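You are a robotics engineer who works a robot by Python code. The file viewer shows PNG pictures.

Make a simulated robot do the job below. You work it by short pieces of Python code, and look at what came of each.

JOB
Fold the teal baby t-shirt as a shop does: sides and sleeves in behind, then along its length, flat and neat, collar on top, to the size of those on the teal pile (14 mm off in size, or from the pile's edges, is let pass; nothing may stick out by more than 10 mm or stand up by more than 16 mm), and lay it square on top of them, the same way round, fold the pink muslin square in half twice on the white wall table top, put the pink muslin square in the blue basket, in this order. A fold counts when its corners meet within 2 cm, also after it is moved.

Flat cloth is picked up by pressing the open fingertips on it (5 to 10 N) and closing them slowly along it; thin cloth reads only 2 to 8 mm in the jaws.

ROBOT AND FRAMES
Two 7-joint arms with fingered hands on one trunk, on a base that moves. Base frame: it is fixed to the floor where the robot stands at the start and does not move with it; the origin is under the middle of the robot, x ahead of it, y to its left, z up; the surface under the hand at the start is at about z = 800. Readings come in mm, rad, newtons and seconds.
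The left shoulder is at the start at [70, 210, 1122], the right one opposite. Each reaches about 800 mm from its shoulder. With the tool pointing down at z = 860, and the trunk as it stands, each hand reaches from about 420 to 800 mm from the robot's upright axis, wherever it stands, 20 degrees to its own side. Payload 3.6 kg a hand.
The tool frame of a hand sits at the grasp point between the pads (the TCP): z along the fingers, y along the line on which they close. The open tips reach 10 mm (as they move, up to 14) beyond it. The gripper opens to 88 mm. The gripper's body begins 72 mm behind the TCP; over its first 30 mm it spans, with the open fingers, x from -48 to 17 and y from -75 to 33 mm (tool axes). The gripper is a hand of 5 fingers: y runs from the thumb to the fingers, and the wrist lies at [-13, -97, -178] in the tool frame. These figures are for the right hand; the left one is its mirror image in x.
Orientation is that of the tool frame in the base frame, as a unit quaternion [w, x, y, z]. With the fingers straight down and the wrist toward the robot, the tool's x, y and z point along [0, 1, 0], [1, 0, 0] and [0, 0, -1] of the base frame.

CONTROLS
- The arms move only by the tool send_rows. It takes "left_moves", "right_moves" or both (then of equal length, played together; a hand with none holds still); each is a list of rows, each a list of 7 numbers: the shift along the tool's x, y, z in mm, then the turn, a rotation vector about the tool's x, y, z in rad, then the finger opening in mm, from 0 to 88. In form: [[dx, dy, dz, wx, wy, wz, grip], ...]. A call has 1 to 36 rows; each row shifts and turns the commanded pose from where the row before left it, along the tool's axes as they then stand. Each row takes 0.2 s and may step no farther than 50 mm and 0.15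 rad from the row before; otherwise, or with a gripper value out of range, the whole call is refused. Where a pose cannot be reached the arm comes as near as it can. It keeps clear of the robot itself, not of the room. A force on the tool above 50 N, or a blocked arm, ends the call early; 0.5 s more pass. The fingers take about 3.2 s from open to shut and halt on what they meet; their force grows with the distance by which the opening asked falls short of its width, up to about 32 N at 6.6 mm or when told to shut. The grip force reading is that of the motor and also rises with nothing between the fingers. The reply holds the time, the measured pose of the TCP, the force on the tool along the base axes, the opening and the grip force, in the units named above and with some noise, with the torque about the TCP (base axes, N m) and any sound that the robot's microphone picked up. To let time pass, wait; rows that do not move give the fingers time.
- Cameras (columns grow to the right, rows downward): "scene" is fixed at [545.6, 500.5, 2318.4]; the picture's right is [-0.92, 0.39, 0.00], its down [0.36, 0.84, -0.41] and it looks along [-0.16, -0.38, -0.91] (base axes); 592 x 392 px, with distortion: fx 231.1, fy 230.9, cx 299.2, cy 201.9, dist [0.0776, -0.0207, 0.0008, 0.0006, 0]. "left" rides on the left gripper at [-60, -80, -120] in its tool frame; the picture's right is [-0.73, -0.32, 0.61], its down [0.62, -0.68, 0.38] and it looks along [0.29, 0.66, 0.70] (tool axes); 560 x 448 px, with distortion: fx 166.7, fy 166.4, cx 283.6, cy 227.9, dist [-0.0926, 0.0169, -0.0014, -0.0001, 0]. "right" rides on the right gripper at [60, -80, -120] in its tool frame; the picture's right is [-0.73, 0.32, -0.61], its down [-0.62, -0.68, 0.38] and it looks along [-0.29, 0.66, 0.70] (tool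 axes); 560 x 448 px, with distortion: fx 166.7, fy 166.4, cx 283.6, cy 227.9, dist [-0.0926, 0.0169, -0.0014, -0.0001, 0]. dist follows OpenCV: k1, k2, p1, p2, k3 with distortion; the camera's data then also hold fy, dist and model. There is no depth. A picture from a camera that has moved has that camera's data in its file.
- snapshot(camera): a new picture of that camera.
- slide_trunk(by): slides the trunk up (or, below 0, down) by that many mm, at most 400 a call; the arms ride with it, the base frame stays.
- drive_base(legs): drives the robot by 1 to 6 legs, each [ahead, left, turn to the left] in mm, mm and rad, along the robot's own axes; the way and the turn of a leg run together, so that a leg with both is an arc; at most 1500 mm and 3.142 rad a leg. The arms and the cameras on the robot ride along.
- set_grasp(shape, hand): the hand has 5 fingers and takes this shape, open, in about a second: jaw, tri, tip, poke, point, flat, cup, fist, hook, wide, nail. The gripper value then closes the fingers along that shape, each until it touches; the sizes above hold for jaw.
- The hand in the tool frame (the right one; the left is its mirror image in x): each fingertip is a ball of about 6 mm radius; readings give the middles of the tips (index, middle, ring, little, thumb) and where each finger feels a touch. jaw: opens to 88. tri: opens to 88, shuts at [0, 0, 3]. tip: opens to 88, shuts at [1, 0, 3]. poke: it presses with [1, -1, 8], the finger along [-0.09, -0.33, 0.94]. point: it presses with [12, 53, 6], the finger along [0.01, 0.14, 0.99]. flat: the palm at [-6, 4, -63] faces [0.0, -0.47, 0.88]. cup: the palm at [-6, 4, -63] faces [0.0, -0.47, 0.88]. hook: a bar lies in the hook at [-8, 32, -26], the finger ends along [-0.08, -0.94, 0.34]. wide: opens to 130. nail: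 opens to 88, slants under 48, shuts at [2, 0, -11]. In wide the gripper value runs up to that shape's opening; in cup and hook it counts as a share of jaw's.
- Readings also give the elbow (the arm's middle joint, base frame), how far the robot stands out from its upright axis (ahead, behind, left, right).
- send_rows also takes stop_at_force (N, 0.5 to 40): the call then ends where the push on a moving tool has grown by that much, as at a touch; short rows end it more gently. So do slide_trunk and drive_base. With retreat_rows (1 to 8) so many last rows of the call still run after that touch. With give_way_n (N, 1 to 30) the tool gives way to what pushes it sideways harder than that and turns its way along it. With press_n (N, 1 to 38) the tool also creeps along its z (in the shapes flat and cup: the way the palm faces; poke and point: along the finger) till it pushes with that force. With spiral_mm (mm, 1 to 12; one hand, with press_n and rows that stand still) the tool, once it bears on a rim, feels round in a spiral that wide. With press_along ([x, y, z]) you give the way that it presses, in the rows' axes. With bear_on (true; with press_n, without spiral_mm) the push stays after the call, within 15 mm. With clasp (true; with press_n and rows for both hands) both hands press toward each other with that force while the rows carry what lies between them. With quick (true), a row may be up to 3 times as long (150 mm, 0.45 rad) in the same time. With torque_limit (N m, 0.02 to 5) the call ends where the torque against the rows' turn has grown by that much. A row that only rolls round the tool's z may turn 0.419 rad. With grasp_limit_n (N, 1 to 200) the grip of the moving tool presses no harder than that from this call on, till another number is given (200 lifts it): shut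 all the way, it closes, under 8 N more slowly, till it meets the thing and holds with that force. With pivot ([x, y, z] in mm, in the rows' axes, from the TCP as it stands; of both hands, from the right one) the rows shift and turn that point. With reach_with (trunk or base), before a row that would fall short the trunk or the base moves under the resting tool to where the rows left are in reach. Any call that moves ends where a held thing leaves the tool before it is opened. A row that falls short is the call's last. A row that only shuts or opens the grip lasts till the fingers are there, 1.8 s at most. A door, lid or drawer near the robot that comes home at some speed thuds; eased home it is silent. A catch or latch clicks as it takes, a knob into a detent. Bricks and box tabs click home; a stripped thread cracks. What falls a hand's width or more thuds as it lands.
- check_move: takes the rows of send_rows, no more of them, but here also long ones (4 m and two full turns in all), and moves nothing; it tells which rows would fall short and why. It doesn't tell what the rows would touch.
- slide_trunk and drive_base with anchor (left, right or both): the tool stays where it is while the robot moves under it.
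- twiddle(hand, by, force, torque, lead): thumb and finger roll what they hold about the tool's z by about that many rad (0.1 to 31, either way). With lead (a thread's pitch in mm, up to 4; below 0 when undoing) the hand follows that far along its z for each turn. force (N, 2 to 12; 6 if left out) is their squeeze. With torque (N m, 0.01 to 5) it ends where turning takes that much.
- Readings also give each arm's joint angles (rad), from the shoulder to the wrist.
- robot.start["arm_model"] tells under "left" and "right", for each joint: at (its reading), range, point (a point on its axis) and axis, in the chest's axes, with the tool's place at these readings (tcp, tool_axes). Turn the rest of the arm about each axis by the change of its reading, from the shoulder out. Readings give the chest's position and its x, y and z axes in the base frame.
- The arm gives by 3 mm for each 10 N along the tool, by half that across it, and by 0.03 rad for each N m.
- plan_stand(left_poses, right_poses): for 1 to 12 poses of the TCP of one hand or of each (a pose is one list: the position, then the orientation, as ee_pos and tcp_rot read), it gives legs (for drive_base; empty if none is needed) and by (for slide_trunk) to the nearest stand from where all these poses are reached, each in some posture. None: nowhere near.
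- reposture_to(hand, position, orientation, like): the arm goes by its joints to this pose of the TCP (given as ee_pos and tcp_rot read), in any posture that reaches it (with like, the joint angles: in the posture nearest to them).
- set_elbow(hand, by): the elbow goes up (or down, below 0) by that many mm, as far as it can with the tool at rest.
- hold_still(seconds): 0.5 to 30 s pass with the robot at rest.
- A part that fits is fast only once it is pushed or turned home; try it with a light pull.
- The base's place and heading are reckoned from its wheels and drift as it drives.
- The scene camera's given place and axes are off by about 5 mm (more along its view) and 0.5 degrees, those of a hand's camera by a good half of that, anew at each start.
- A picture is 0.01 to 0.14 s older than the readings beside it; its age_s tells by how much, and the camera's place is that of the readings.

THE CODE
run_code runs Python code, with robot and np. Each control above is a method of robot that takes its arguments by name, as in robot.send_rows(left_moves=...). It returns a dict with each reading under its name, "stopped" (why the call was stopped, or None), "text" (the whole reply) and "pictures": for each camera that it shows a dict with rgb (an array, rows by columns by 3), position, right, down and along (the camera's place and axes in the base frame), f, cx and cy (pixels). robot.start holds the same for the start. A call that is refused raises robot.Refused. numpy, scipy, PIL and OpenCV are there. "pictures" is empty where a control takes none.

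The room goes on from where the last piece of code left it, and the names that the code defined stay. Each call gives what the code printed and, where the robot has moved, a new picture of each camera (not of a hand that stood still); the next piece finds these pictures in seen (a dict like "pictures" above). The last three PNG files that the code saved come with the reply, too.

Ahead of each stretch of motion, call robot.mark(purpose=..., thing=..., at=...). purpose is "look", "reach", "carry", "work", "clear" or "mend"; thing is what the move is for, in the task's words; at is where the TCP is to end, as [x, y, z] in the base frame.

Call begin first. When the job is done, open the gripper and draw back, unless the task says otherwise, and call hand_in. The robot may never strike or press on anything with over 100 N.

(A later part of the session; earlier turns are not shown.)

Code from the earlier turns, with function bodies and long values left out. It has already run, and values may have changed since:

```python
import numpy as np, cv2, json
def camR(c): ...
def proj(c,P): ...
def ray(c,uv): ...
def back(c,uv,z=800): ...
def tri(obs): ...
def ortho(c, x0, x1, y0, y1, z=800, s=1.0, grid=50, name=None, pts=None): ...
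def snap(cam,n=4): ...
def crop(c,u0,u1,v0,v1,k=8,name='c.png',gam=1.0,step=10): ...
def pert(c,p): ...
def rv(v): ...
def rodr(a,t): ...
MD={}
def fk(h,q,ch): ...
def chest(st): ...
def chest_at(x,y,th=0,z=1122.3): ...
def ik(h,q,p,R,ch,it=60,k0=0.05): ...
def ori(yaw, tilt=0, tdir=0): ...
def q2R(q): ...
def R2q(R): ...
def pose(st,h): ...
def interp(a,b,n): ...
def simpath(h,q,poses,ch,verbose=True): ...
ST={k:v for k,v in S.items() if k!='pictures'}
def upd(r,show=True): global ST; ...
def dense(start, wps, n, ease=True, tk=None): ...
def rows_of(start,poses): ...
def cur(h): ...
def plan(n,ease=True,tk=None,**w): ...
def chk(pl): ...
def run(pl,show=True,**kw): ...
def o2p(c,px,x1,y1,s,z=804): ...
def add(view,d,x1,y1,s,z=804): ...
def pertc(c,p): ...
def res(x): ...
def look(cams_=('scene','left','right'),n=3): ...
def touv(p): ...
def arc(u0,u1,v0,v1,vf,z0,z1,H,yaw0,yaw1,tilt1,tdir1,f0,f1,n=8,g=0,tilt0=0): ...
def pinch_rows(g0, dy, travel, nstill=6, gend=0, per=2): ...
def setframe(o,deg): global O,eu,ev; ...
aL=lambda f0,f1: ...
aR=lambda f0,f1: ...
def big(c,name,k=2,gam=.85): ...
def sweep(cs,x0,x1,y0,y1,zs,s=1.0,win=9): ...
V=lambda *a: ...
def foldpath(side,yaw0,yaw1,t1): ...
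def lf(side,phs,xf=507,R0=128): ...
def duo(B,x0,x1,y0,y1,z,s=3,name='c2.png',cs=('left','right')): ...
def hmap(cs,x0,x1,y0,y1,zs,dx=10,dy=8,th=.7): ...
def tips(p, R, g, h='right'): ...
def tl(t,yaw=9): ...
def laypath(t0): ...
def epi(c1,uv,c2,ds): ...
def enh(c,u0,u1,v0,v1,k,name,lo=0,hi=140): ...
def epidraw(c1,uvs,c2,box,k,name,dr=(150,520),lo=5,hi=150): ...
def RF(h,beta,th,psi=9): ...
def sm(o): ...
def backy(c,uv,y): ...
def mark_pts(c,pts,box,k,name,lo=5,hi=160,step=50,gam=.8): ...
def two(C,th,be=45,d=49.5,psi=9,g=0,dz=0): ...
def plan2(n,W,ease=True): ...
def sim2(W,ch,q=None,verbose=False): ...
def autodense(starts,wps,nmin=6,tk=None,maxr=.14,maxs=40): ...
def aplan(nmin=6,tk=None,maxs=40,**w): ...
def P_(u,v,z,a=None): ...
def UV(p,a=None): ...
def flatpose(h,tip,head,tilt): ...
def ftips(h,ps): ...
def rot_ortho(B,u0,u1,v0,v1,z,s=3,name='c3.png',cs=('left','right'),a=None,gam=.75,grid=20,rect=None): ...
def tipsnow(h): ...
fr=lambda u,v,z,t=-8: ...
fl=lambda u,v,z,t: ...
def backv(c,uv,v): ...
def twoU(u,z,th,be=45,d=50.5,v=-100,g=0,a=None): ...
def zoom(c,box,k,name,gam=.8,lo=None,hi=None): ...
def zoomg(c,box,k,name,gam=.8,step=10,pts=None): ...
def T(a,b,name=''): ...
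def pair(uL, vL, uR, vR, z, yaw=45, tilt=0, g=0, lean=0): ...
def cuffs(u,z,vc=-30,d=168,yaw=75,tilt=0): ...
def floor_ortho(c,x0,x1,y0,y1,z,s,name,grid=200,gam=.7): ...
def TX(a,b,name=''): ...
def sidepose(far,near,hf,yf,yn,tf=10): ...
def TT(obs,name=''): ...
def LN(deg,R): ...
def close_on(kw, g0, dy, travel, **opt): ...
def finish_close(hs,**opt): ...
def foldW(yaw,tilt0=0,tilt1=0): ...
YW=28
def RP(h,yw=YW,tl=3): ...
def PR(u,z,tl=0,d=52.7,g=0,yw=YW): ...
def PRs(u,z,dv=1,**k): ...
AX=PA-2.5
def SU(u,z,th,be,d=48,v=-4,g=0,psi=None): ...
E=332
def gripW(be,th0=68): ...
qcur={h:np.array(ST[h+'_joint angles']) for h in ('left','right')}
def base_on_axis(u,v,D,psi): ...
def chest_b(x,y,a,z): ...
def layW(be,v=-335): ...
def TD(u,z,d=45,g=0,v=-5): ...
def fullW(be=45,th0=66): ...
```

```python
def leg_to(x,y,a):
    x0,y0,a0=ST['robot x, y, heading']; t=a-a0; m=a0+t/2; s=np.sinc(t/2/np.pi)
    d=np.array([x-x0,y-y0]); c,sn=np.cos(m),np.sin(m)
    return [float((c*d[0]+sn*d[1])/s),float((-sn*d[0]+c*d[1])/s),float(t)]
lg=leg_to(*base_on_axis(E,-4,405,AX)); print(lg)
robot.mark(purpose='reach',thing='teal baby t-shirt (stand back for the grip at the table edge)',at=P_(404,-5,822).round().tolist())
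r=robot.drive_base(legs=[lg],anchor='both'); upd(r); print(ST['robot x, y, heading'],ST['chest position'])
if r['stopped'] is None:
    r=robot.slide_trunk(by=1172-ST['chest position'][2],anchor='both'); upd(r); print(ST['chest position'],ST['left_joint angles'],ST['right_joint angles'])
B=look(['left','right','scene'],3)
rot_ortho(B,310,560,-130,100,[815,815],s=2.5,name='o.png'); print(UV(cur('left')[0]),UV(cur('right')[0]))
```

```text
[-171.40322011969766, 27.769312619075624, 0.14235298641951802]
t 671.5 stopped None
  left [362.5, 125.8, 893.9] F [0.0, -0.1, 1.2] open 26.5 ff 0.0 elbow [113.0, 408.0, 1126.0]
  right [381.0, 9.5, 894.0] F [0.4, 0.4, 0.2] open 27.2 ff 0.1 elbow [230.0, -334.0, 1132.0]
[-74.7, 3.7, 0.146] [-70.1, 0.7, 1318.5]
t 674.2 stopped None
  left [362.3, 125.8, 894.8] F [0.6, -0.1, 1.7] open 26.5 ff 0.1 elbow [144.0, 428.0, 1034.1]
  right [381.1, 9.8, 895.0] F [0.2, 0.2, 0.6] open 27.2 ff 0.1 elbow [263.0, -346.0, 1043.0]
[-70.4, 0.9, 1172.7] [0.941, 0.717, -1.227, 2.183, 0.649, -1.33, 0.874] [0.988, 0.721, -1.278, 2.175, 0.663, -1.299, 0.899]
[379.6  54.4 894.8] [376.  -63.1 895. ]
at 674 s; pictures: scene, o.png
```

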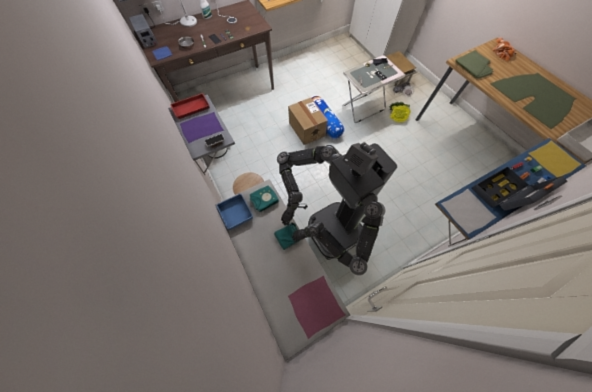

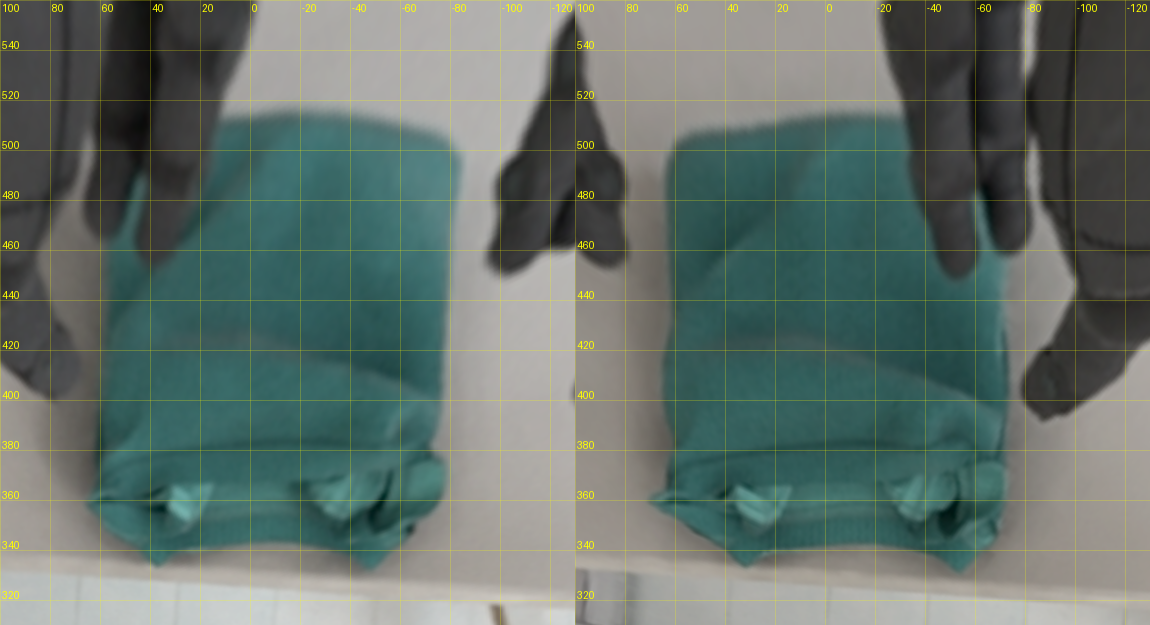

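```python
W=[TD(440,868,d=50,g=14),TD(448,836,g=12),TD(430,828,g=12),TD(408,825,g=12)]
pl=plan2(14,W); chk(pl)
robot.mark(purpose='work',thing='teal baby t-shirt (smooth it and slide it to the table edge)',at=P_(352,-3,820).round().tolist())
run(pl)
B=look(['left','right'],3)
zoomg(B['left'],(255,110,475,350),5,'z1.png',gam=.7); zoomg(B['right'],(95,110,315,350),5,'z2.png',gam=.7)
rot_ortho(B,310,560,-130,100,[815,815],s=2.5,name='o.png')
```

```text
left_moves max step 20.0 rot 0.002
right_moves max step 20.0 rot 0.002
every row is in reach
left fingertips at the last pose, as now bent (base frame): [[412.0, 107.0, 821.0], [417.0, 121.0, 821.0], [421.0, 133.0, 824.0], [427.0, 145.0, 834.0], [375.0, 125.0, 821.0]]
right fingertips at the last pose, as now bent (base frame): [[421.0, 45.0, 821.0], [429.0, 33.0, 821.0], [439.0, 23.0, 824.0], [446.0, 12.0, 834.0], [392.0, 17.0, 821.0]]
t 678.5 stopped None
  left [394.6, 118.2, 824.1] F [0.7, -0.1, 2.1] open 10.5 ff 0.0 elbow [149.0, 409.0, 1015.0]
  right [408.4, 28.0, 823.9] F [0.2, 0.0, 1.3] open 6.1 ff 0.2 elbow [262.0, -322.0, 1018.0]
  err left [-0.3  1.  -0.9] deg 0.3
  err right [ 0.3 -0.1 -1.1] deg 0.3
at 679 s; pictures: scene, right, left, z1.png, z2.png, o.png
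```

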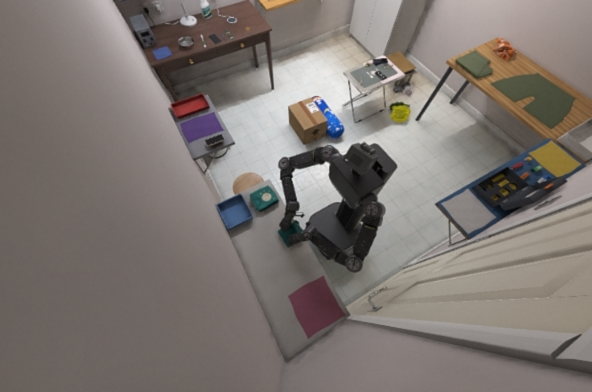

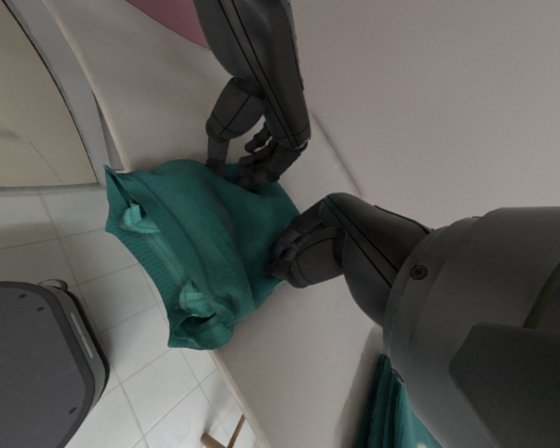

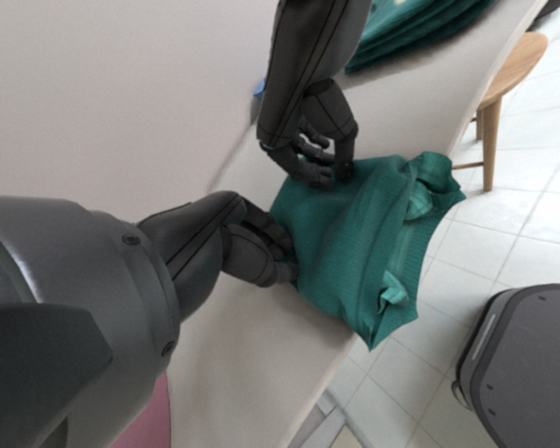

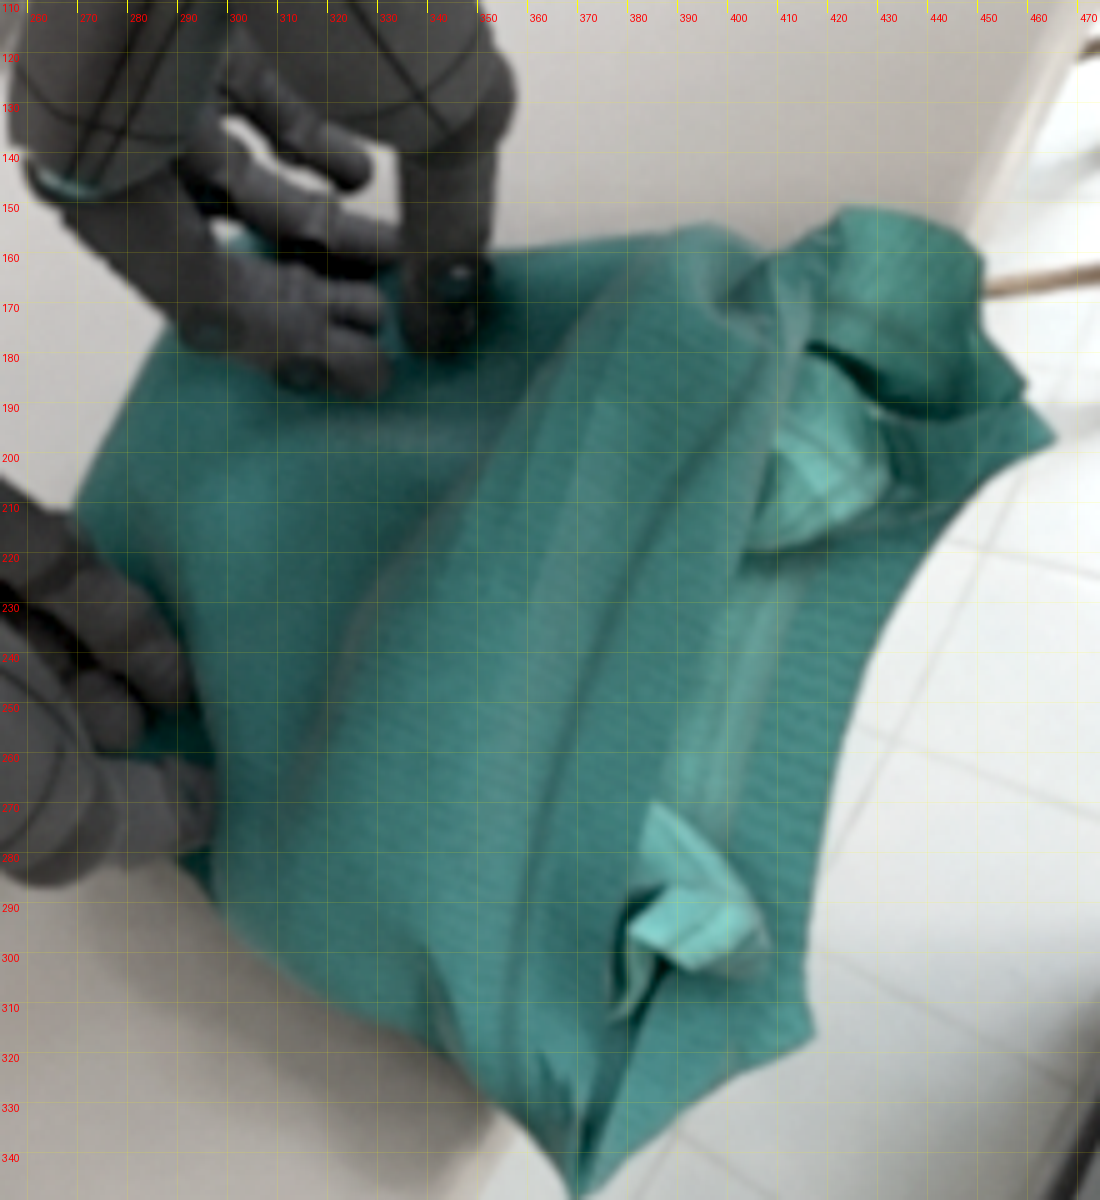

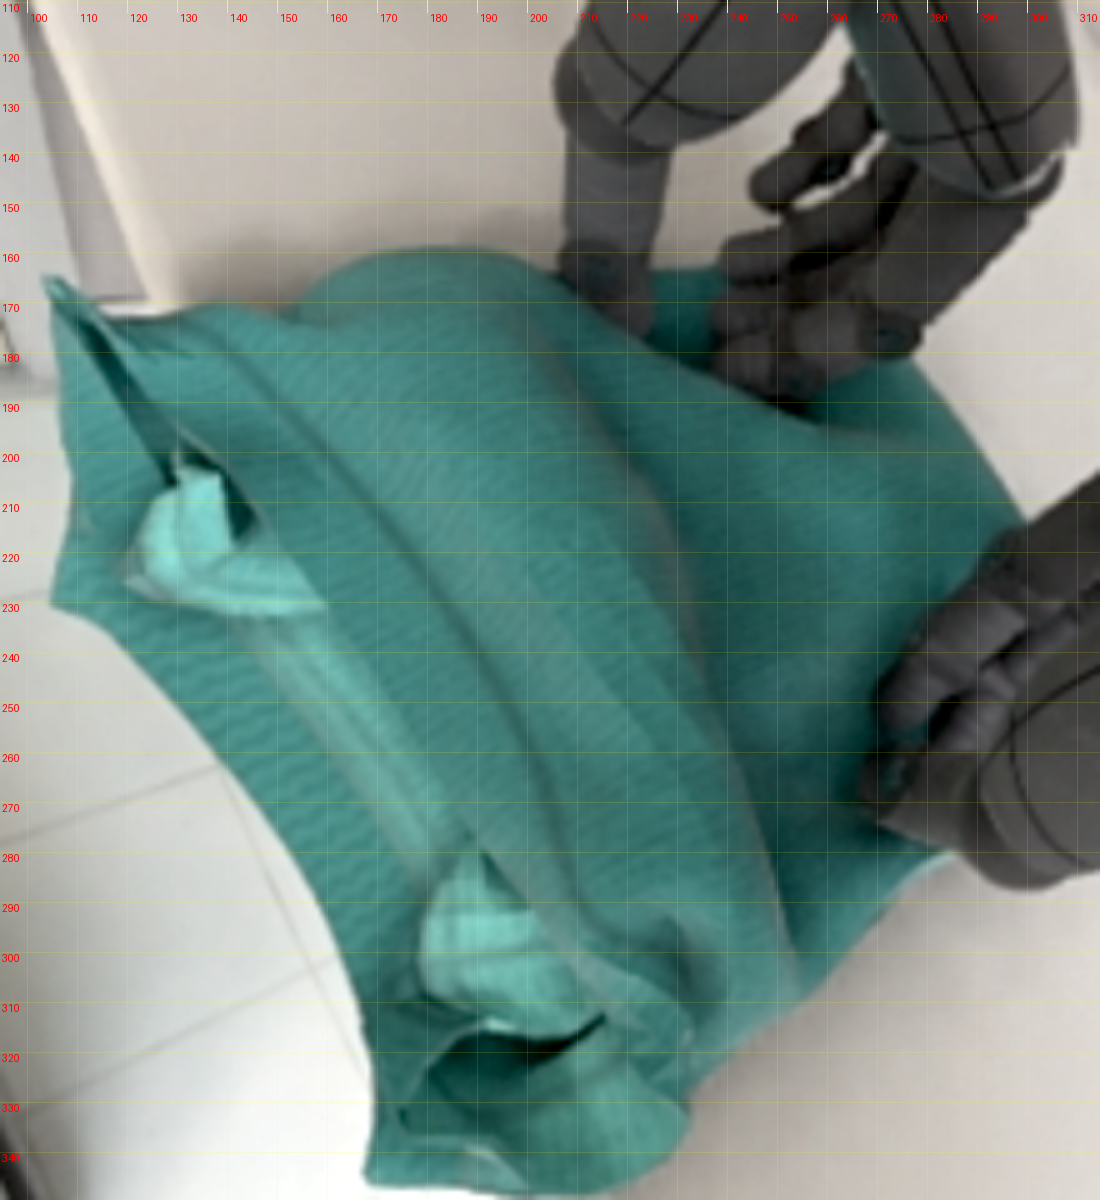

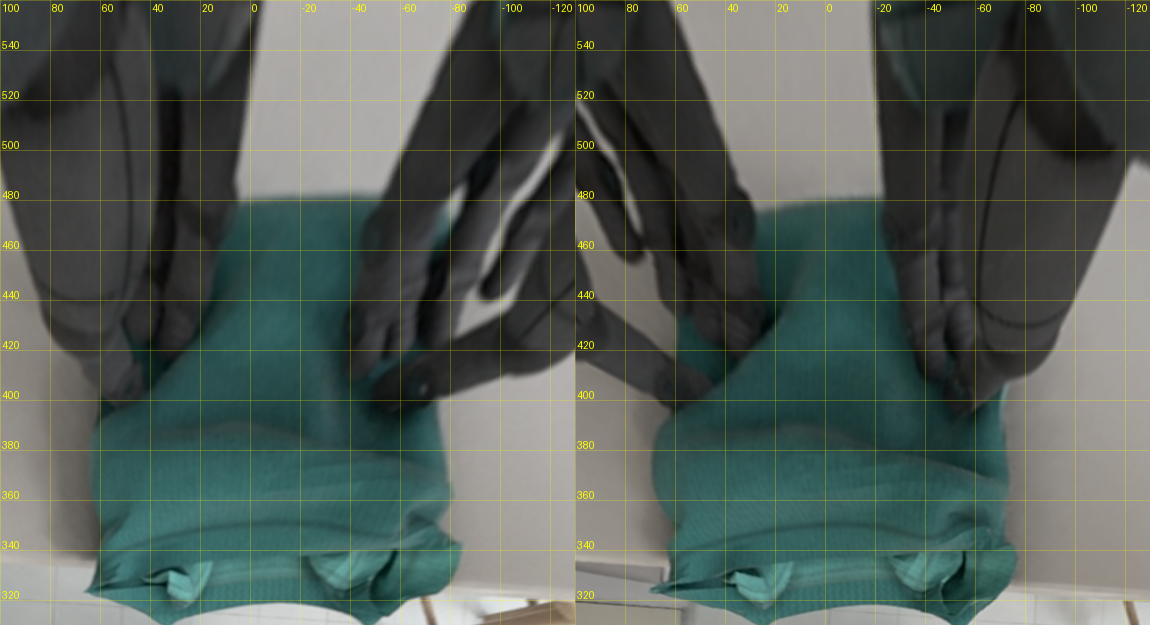

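```python
L,Rr=B['left'],B['right']
TT([(L,(370,350)),(Rr,(103,165))],'L hem corner')
TT([(L,(417.5,317)),(Rr,(105,230.5))],'L neck')
TT([(L,(466,197)),(Rr,(167.5,345.5))],'R neck')
TT([(L,(380,296)),(Rr,(138.5,204))],'L tuft a')
TT([(L,(385,269.5)),(Rr,(159.5,231))],'L tuft b')
TT([(L,(408,297)),(Rr,(120,225))],'L tuft c')
TT([(L,(416,179)),(Rr,(215.5,313))],'R hole top')
TT([(L,(422,151.5)),(Rr,(232,333))],'R curl')
TT([(L,(415,200)),(Rr,(187,297))],'R tuft')
TT([(L,(398,170)),(Rr,(231,303))],'R dimple')
TT([(L,(403.5,219)),(Rr,(190,280))],'R tuft base')
Z,C=sweep([L,Rr],300,480,0,150,np.arange(800,856,1.0))
for u in range(470,300,-10):
    row=[]
    for v in range(60,-80,-10):
        p=P_(u,v,0); i=int(round(480-p[0])); j=int(round(150-p[1]))
        row.append('%4d'%(Z[i,j]-800) if 0<=i<Z.shape[0] and 0<=j<Z.shape[1] and C[i,j]>.6 else '   .')
    print(u,''.join(row))
```

```text
L hem corner [322.  63. 824.] [[0.3, 0.2], [0.3, -0.0]]
L neck [309.  34. 793.] [[-0.0, -0.0], [-0.0, 0.0]]
R neck [308. -56. 801.] [[0.7, 0.1], [0.6, -0.4]]
L tuft a [330.  32. 822.] [[0.2, 0.1], [0.2, -0.1]]
L tuft b [336.  14. 811.] [[0.3, 0.1], [0.3, -0.1]]
L tuft c [317.  25. 815.] [[0.6, 0.3], [0.6, -0.2]]
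R hole top [339. -55. 819.] [[0.2, 0.1], [0.2, -0.2]]
R curl [338. -69. 832.] [[1.1, 0.2], [1.0, -0.8]]
R tuft [331. -35. 824.] [[4.4, 0.8], [3.9, -2.7]]
R dimple [349. -54. 829.] [[1.8, 0.4], [1.6, -1.1]]
R tuft base [339. -27. 808.] [[0.6, 0.2], [0.6, -0.3]]
470    .   .   .  12   .   .  24  19   .   .  44   .   .   .
460    .   .   .   .   .   .  28  26   .   .   .   .   .   .
450    .   .   .   .   .   .  33  32   .   .   .   .   .   .
440    .   .   .   .   .   .  39  41   .   .   .   .   .   .
430    .   .   .   .  22  23  19  18  55   .   .   .   .   .
420    .   .   .  53  24  25  24  25  20  32   .  27   .   .
410    .   .  21  23  24  26  25  36  21  13  54  23   .   .
400    .   .  24  23  25  30  20   .  19  15  46   .   .   .
390    .  21  26  26  25  24  29  22  23  16   .  16  15  11
380    .   .  18  33  27  31  38  31   .   .   .   .  54  24
370   28   .   .  40  41   .  31  29   .   .  37   .   .  26
360    .   .   .  40  10  10   7  16  27  45  43   .   .   .
350   18  25  15  16  14  10  10  21  33  42  39  36  30   .
340   16  18  17  18  13  10   0   2  45  19  18  15  31   .
330   15  17  19  20  11  10   0   0   9  12  14  14  14   .
320   16  12  19  19  10   0   0   0  12   9   8  16   .   .
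310    .   .   .   .   .   0   0   0  10   7   5   2   .   .
at 679 s; pictures: none, as the robot has not moved
```

```python
W=[TD(396,822.5,g=12),TD(384,822.5,g=12)]
pl=plan2(6,W); run(pl)
B=look(['left','right'],3)
zoomg(B['left'],(255,110,475,360),4,'z1.png',gam=.7); zoomg(B['right'],(95,110,315,360),4,'z2.png',gam=.7)
rot_ortho(B,270,500,-130,100,[812,812],s=2.5,name='o.png')
```

```text
t 680.1 stopped None
  left [371.5, 113.7, 822.8] F [1.5, 0.0, 2.4] open 11.6 ff 0.0 elbow [139.0, 414.0, 1010.0]
  right [384.3, 25.3, 822.6] F [0.4, -0.6, 1.5] open 6.1 ff 1.0 elbow [253.0, -330.0, 1012.0]
  err left [0.3 0.2 0.3] deg 0.5
  err right [-0.1  0.9  0.1] deg 0.3
at 680 s; pictures: scene, right, left, z1.png, z2.png, o.png
```

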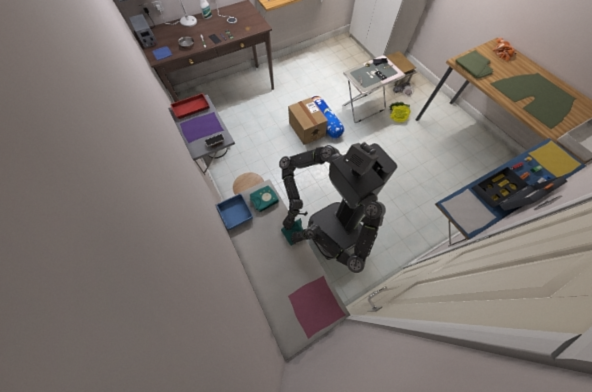

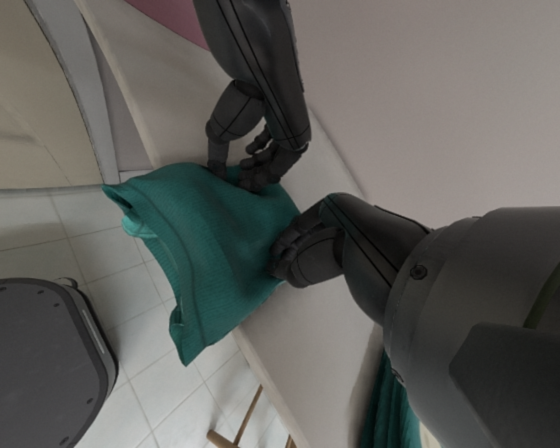

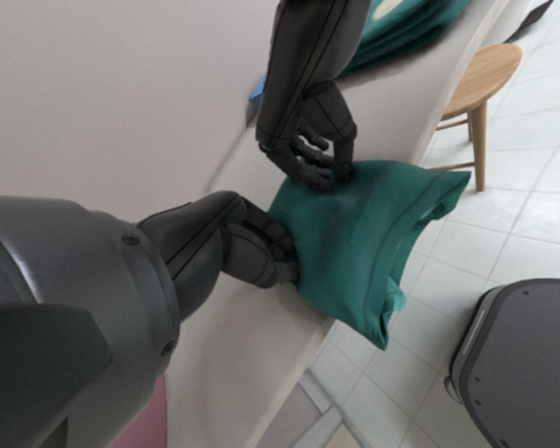

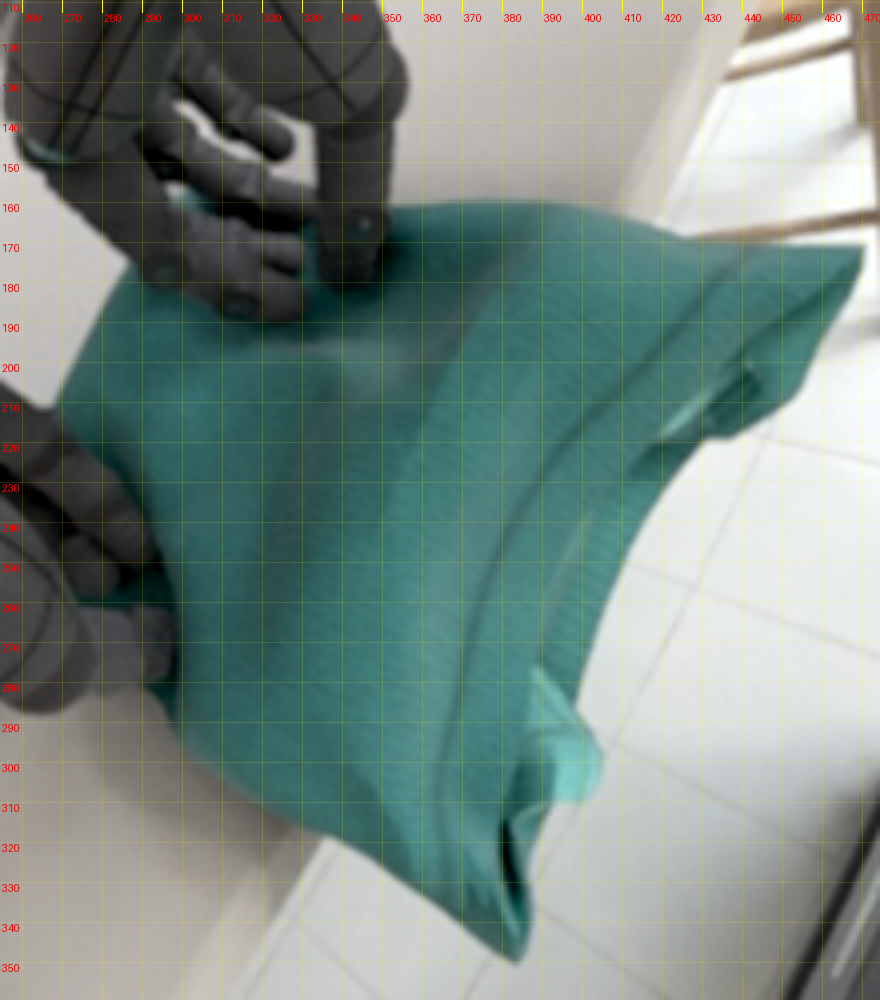

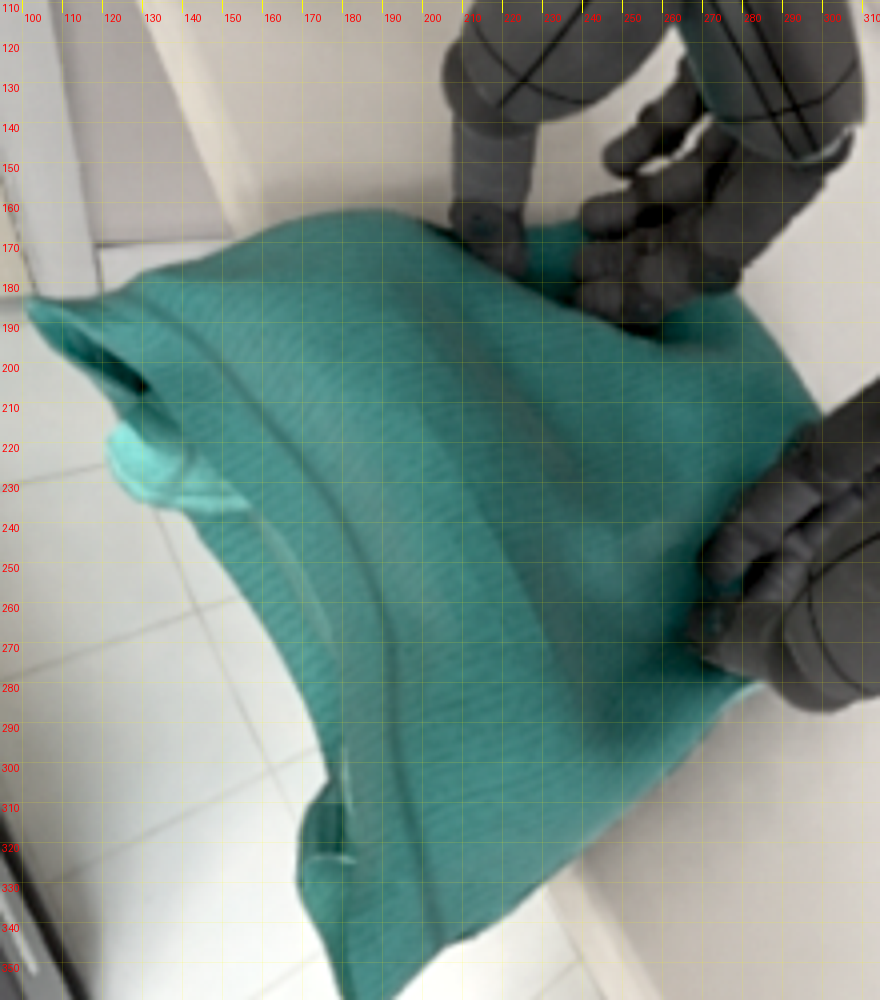

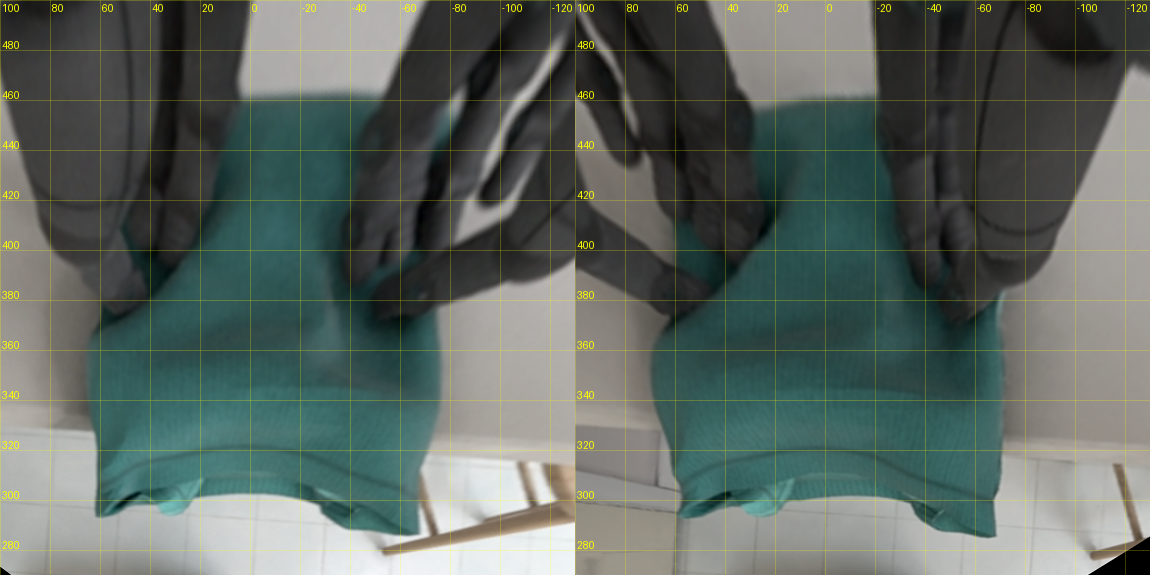

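```python
L,Rr=B['left'],B['right']
TT([(L,(384,350.5)),(Rr,(101,184))],'L hem corner')
TT([(L,(470.5,171)),(Rr,(185,366))],'R hem corner')
TT([(L,(452,211)),(Rr,(169,330))],'R flap')
TT([(L,(388,276)),(Rr,(156,236))],'L tuft b')
TT([(L,(405,299)),(Rr,(125,230))],'L tuft c')
be=45
W=[TD(382,850,d=48,g=20),TD(350,880,d=58,g=40),SU(E-45,870,30,30,80,g=66),SU(E-50,825,58,be,84,g=80)]
pl=plan2(22,W); chk(pl)
o=sim2(W+[SU(E-2,808,66,be,75,g=80),SU(E-2,808,66,be,48,g=80),SU(E-2,824,52,be)],chest(ST),verbose=True)
for w in W[2:]+[SU(E-2,808,66,be,48,g=80)]: print(UV(tips(*w['right'])).round().tolist(), UV(w['right'][0]+w['right'][1]@V(60,-80,-120)).round())
```

```text
L hem corner [294.  63. 807.] [[-0.2, -0.2], [-0.3, 0.0]]
R hem corner [286. -68. 811.] [[1.0, 0.0], [0.8, -0.7]]
R flap [289. -47. 791.] [[0.2, 0.0], [0.2, -0.1]]
L tuft b [311.  17. 798.] [[0.4, 0.2], [0.4, -0.2]]
L tuft c [295.  27. 802.] [[0.6, 0.3], [0.6, -0.2]]
left_moves max step 21.7 rot 0.132
right_moves max step 21.4 rot 0.132
every row is in reach
left fingertips at the last pose, as now bent (base frame): [[270.0, 128.0, 835.0], [278.0, 139.0, 830.0], [283.0, 152.0, 827.0], [283.0, 169.0, 827.0], [260.0, 130.0, 813.0]]
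right fingertips at the last pose, as now bent (base frame): [[291.0, -27.0, 832.0], [302.0, -35.0, 828.0], [308.0, -46.0, 819.0], [312.0, -62.0, 820.0], [286.0, -31.0, 819.0]]
left [369. 116. 850.] err 0.0 q [0.94, 0.69, -1.36, 2.09, 0.55, -1.2, 0.93] marg 0.21 elbow [ 147.  421. 1028.]
left [335. 121. 880.] err 0.0 q [1.01, 0.77, -1.4, 2.26, 0.58, -1.27, 1.01] marg 0.14 elbow [ 142.  438. 1050.]
left [271. 130. 870.] err 0.0 q [0.2, 1.01, -1.21, 2.44, -0.74, -0.91, 1.88] marg 0.07 elbow [-23. 467. 993.]
left [265. 133. 825.] err 0.0 q [0.14, 0.93, -1.32, 1.92, -1.99, -0.92, 2.87] marg 0.13 elbow [-31. 449. 970.]
left [314. 133. 808.] err 0.0 q [0.36, 0.8, -1.47, 1.66, -2.03, -1.07, 2.95] marg 0.05 elbow [ 20. 428. 955.]
left [318. 107. 808.] err 0.0 q [0.39, 0.74, -1.51, 1.66, -1.98, -1.06, 2.88] marg 0.12 elbow [ 32. 415. 946.]
left [318. 107. 824.] err 0.0 q [0.39, 0.84, -1.47, 1.89, -1.69, -0.85, 2.77] marg 0.23 elbow [ 23. 438. 966.]
right [383.  21. 850.] err 0.0 q [0.96, 0.68, -1.39, 2.08, 0.55, -1.2, 0.94] marg 0.21 elbow [ 264. -335. 1030.]
right [353.   7. 880.] err 0.0 q [1.04, 0.75, -1.42, 2.25, 0.58, -1.28, 1.03] marg 0.14 elbow [ 265. -353. 1051.]
right [294. -28. 870.] err 0.0 q [0.22, 1.02, -1.24, 2.44, -0.74, -0.91, 1.89] marg 0.07 elbow [ 113. -436.  996.]
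right [290. -33. 825.] err 0.0 q [0.16, 0.94, -1.33, 1.92, -1.98, -0.93, 2.88] marg 0.12 elbow [ 100. -421.  972.]
right [336. -15. 808.] err 0.0 q [0.36, 0.8, -1.48, 1.66, -2.02, -1.06, 2.95] marg 0.05 elbow [ 142. -384.  954.]
right [332.  12. 808.] err 0.0 q [0.39, 0.74, -1.52, 1.66, -1.98, -1.06, 2.88] marg 0.12 elbow [ 149. -368.  945.]
right [332.  12. 824.] err 0.0 q [0.39, 0.84, -1.47, 1.89, -1.69, -0.85, 2.76] marg 0.24 elbow [ 147. -392.  964.]
[[318.0, -80.0, 889.0], [321.0, -91.0, 883.0], [323.0, -105.0, 880.0], [322.0, -122.0, 883.0], [250.0, -82.0, 849.0]] [147. -86. 946.]
[[302.0, -83.0, 864.0], [310.0, -93.0, 860.0], [316.0, -105.0, 856.0], [317.0, -122.0, 856.0], [254.0, -86.0, 785.0]] [ 126. -124.  825.]
[[346.0, -47.0, 850.0], [354.0, -57.0, 847.0], [361.0, -69.0, 844.0], [362.0, -86.0, 845.0], [310.0, -50.0, 765.0]] [177. -88. 787.]
at 680 s; pictures: scene
```

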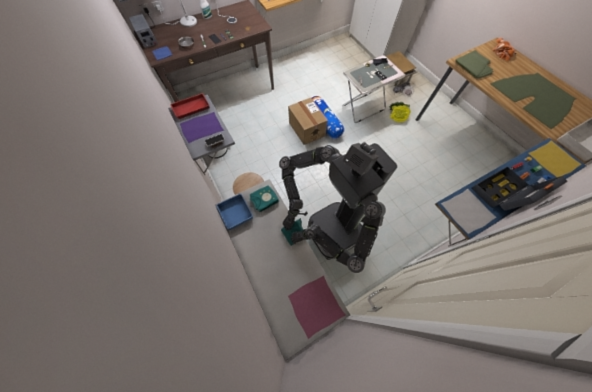

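```python
robot.mark(purpose='reach',thing='open-end corners of the folded teal baby t-shirt',at=P_(330,-4,820).round().tolist())
run(pl)
B=look(['left','right'],2)
big(B['left'],'l.png'); big(B['right'],'r.png')
print(ST['left_joint angles'],ST['right_joint angles'])
```

```text
t 685.2 stopped None
  left [265.1, 133.2, 824.3] F [3.1, -1.8, -0.5] open 79.2 ff 0.1 elbow [-31.0, 451.0, 970.0]
  right [289.6, -33.2, 824.7] F [1.0, 0.0, 1.2] open 79.2 ff 0.1 elbow [101.0, -420.0, 973.0]
  err left [-0.1  0.2 -0.7] deg 0.5
  err right [-0.4 -0.  -0.3] deg 0.3
[0.148, 0.93, -1.321, 1.927, -1.972, -0.915, 2.852] [0.171, 0.942, -1.351, 1.92, -1.974, -0.942, 2.871]
at 685 s; pictures: scene, right, left, l.png, r.png
```

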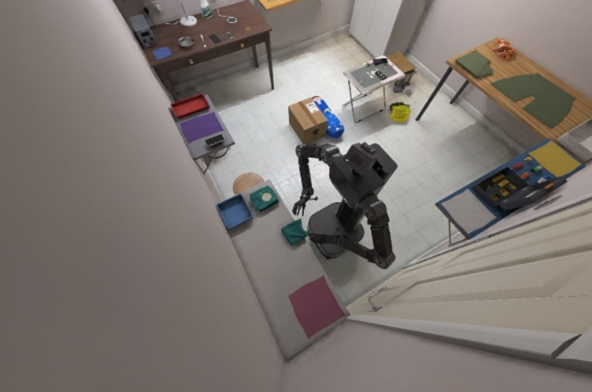

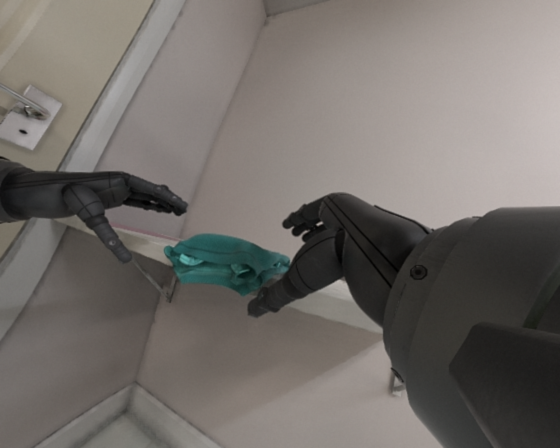

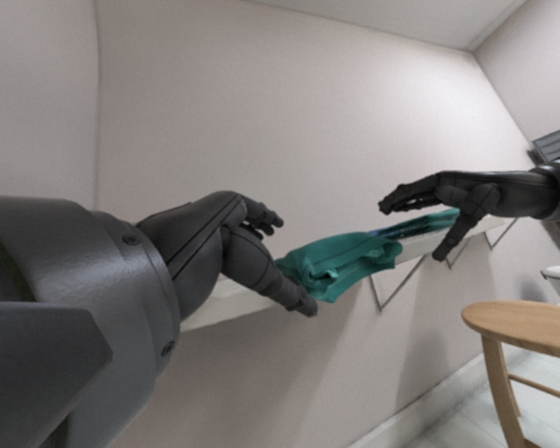

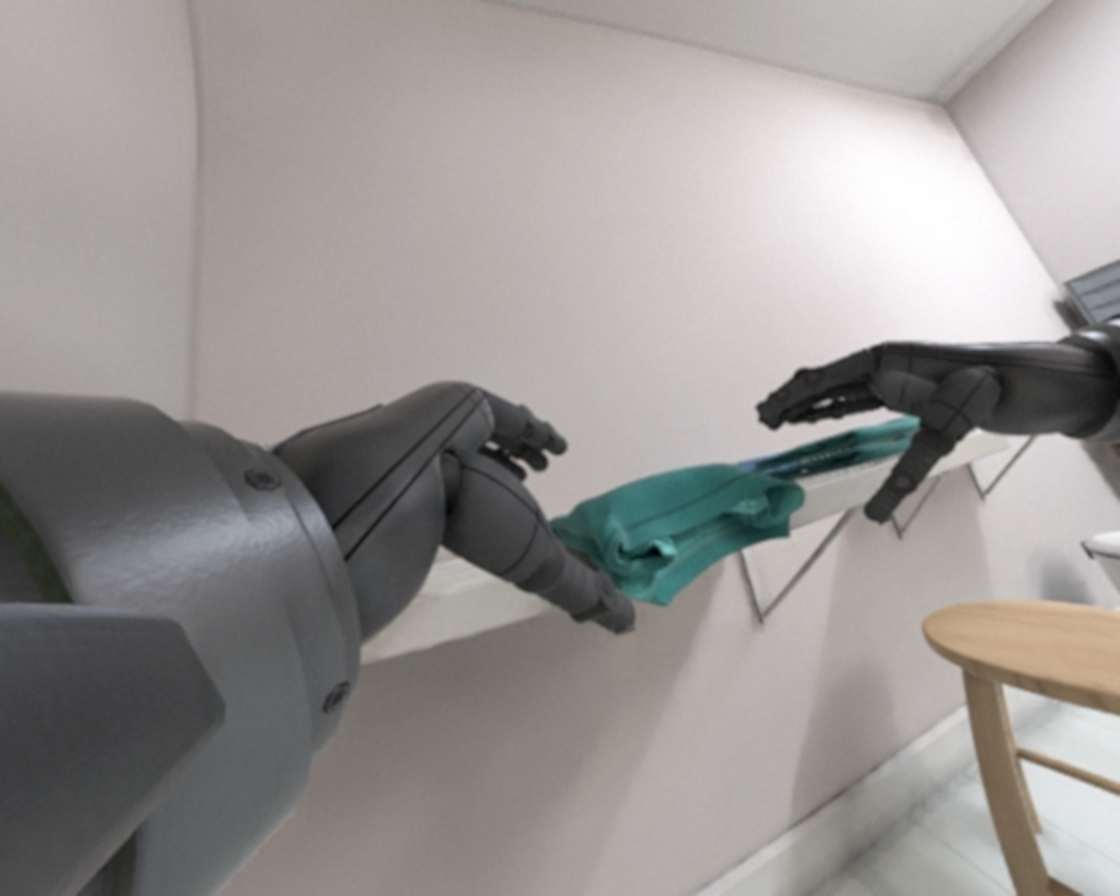

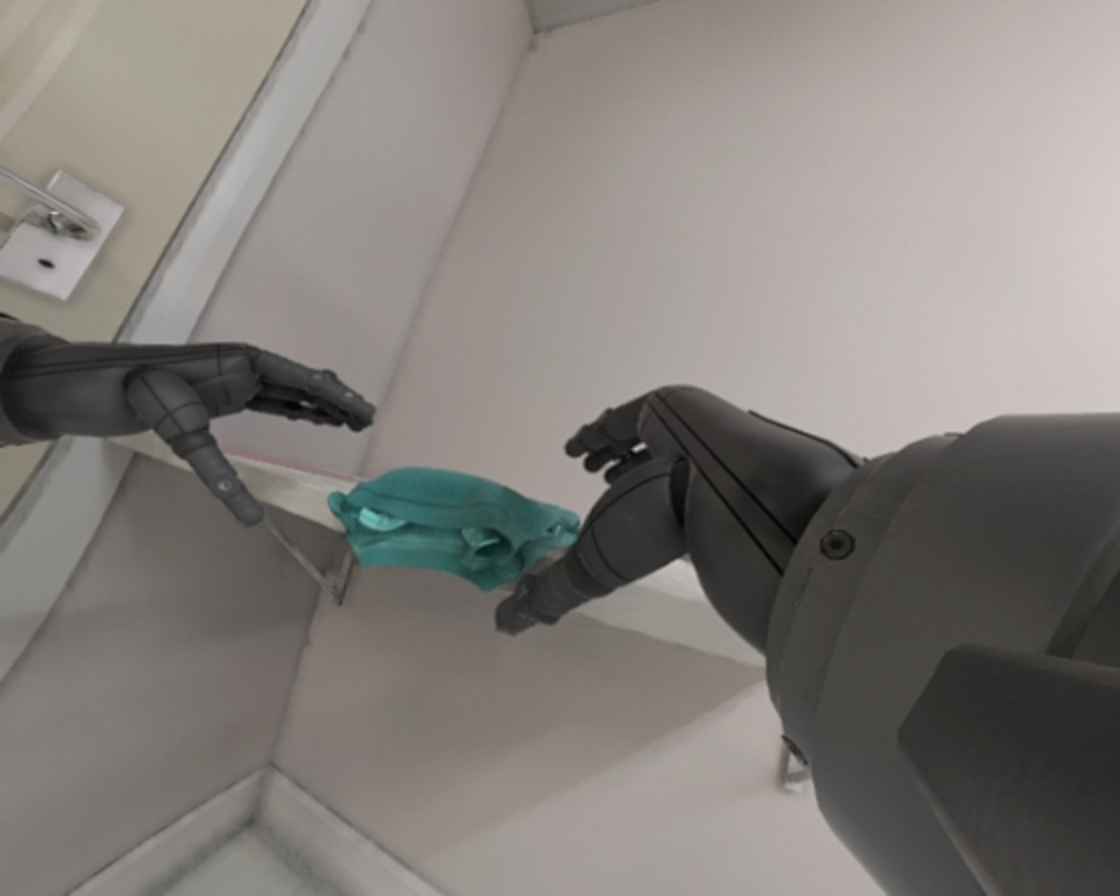

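```python
zoomg(B['left'],(265,215,415,315),7,'z1.png',gam=.7); zoomg(B['right'],(150,215,300,315),7,'z2.png',gam=.7)
L,Rr=B['left'],B['right']
TT([(L,(332.5,302)),(Rr,(181,283))],'L neck')
TT([(L,(394.5,267.5)),(Rr,(243,295))],'R neck')
```

```text
L neck [307.  34. 765.] [[-0.4, -1.0], [-0.5, 0.8]]
R neck [293. -56. 779.] [[-0.4, -0.8], [-0.4, 1.0]]
at 685 s; pictures: z1.png, z2.png
```

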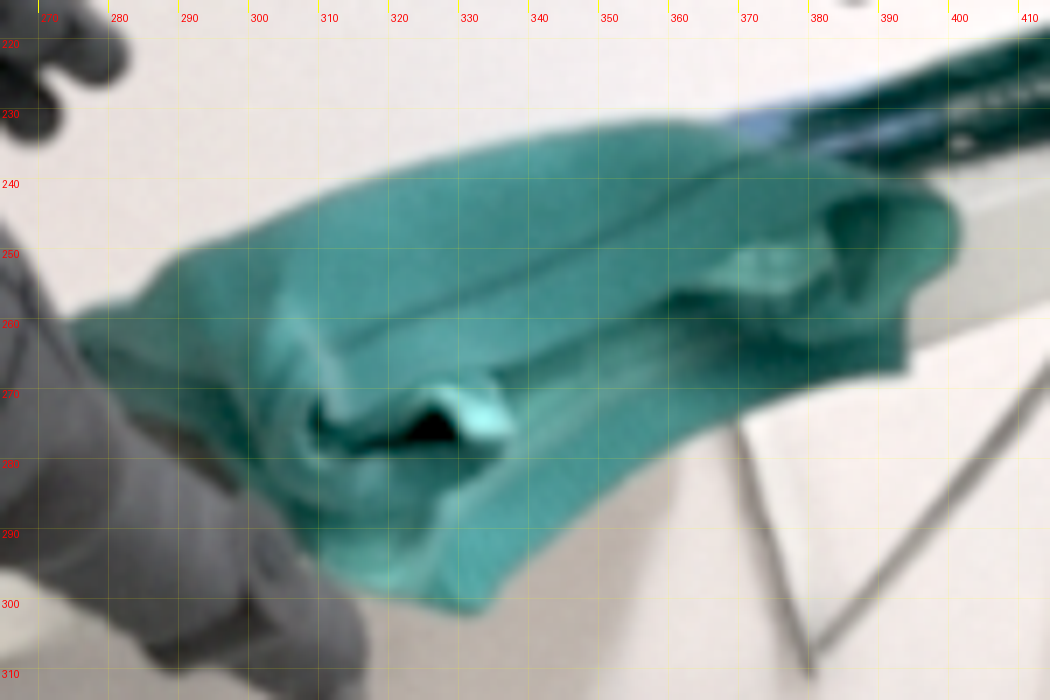

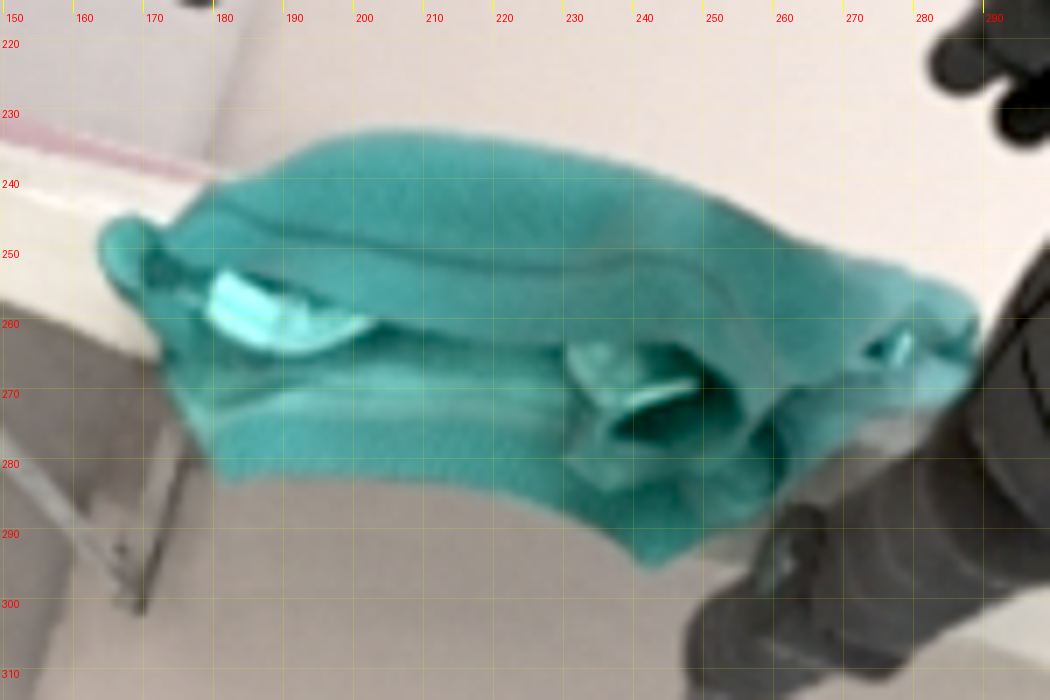

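```python
be=42
def byThumb(ut,zt,th,g,d=48,v=-4):
    a=g/2+7; t=np.radians(th)
    return SU(ut+a*np.cos(t),zt+a*np.sin(t),th,be,d,v,g)
W=[byThumb(280,754,68,88,d=72),byThumb(305,750,70,88,d=55),byThumb(319.5,757,70,88)]
for w in W: print(UV(tips(*w['left'],'left')).round().tolist(),UV(tips(*w['right'])).round().tolist())
pl=plan2(11,W); chk(pl)
W2=[byThumb(320,790,68,56),byThumb(319,811,60,16),SU(E-10,824,55,be)]
o=sim2(W+W2,chest(ST)); print(sm(o['left']),sm(o['right']))
```

```text
[[320.0, 61.0, 848.0], [329.0, 71.0, 845.0], [336.0, 83.0, 843.0], [338.0, 100.0, 844.0], [284.0, 68.0, 754.0]] [[315.0, -71.0, 848.0], [322.0, -81.0, 845.0], [329.0, -94.0, 843.0], [329.0, -111.0, 844.0], [278.0, -74.0, 754.0]]
[[341.0, 45.0, 845.0], [350.0, 54.0, 842.0], [358.0, 66.0, 841.0], [359.0, 83.0, 841.0], [308.0, 51.0, 750.0]] [[337.0, -54.0, 845.0], [345.0, -64.0, 842.0], [351.0, -77.0, 841.0], [351.0, -94.0, 841.0], [304.0, -57.0, 750.0]]
[[355.0, 38.0, 852.0], [364.0, 47.0, 849.0], [372.0, 59.0, 848.0], [373.0, 76.0, 848.0], [323.0, 44.0, 757.0]] [[352.0, -47.0, 852.0], [360.0, -57.0, 849.0], [366.0, -70.0, 848.0], [366.0, -87.0, 848.0], [319.0, -50.0, 757.0]]
left_moves max step 14.6 rot 0.049
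right_moves max step 15.2 rot 0.047
every row is in reach
left fingertips at the last pose, as now bent (base frame): [[339.0, 104.0, 849.0], [347.0, 115.0, 846.0], [351.0, 129.0, 844.0], [346.0, 148.0, 843.0], [310.0, 104.0, 761.0]]
right fingertips at the last pose, as now bent (base frame): [[352.0, 21.0, 848.0], [363.0, 12.0, 845.0], [371.0, 1.0, 843.0], [372.0, -19.0, 844.0], [324.0, 12.0, 761.0]]
0/0.16 0/0.15 0/0.16 0/0.22 0/0.28 0/0.32 0/0.16 0/0.16 0/0.17 0/0.23 0/0.28 0/0.32
at 685 s; pictures: scene
```

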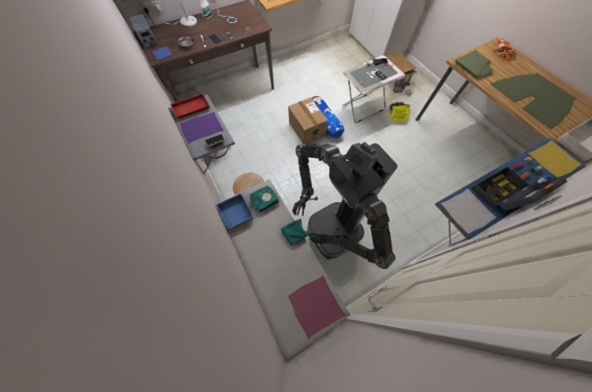

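```python
run(pl)
B=look(['left','right'],2)
zoomg(B['left'],(215,150,475,350),4,'z1.png',gam=.7); zoomg(B['right'],(90,150,350,350),4,'z2.png',gam=.7)
print(tipsnow('left'),tipsnow('right'))
```

```text
t 688.0 stopped None
  left [324.2, 107.3, 805.8] F [3.4, -2.0, -0.4] open 88.1 ff 0.0 elbow [10.0, 400.0, 927.0]
  right [338.5, 13.5, 804.6] F [1.4, -0.3, 1.2] open 87.0 ff 0.0 elbow [125.0, -358.0, 928.0]
  err left [-0.2 -0.5  0.9] deg 0.2
  err right [-0.1  0.6 -0.3] deg 0.1
[[354.6, 37.4, 853.9], [364.7, 45.9, 849.0], [371.5, 60.4, 847.5], [368.2, 79.3, 846.5], [321.9, 43.7, 757.5]] [[350.2, -45.6, 847.8], [359.8, -57.5, 849.3], [365.6, -69.6, 845.5], [361.5, -89.5, 843.4], [318.5, -50.0, 758.1]]
at 689 s; pictures: scene, right, left, z1.png, z2.png
```

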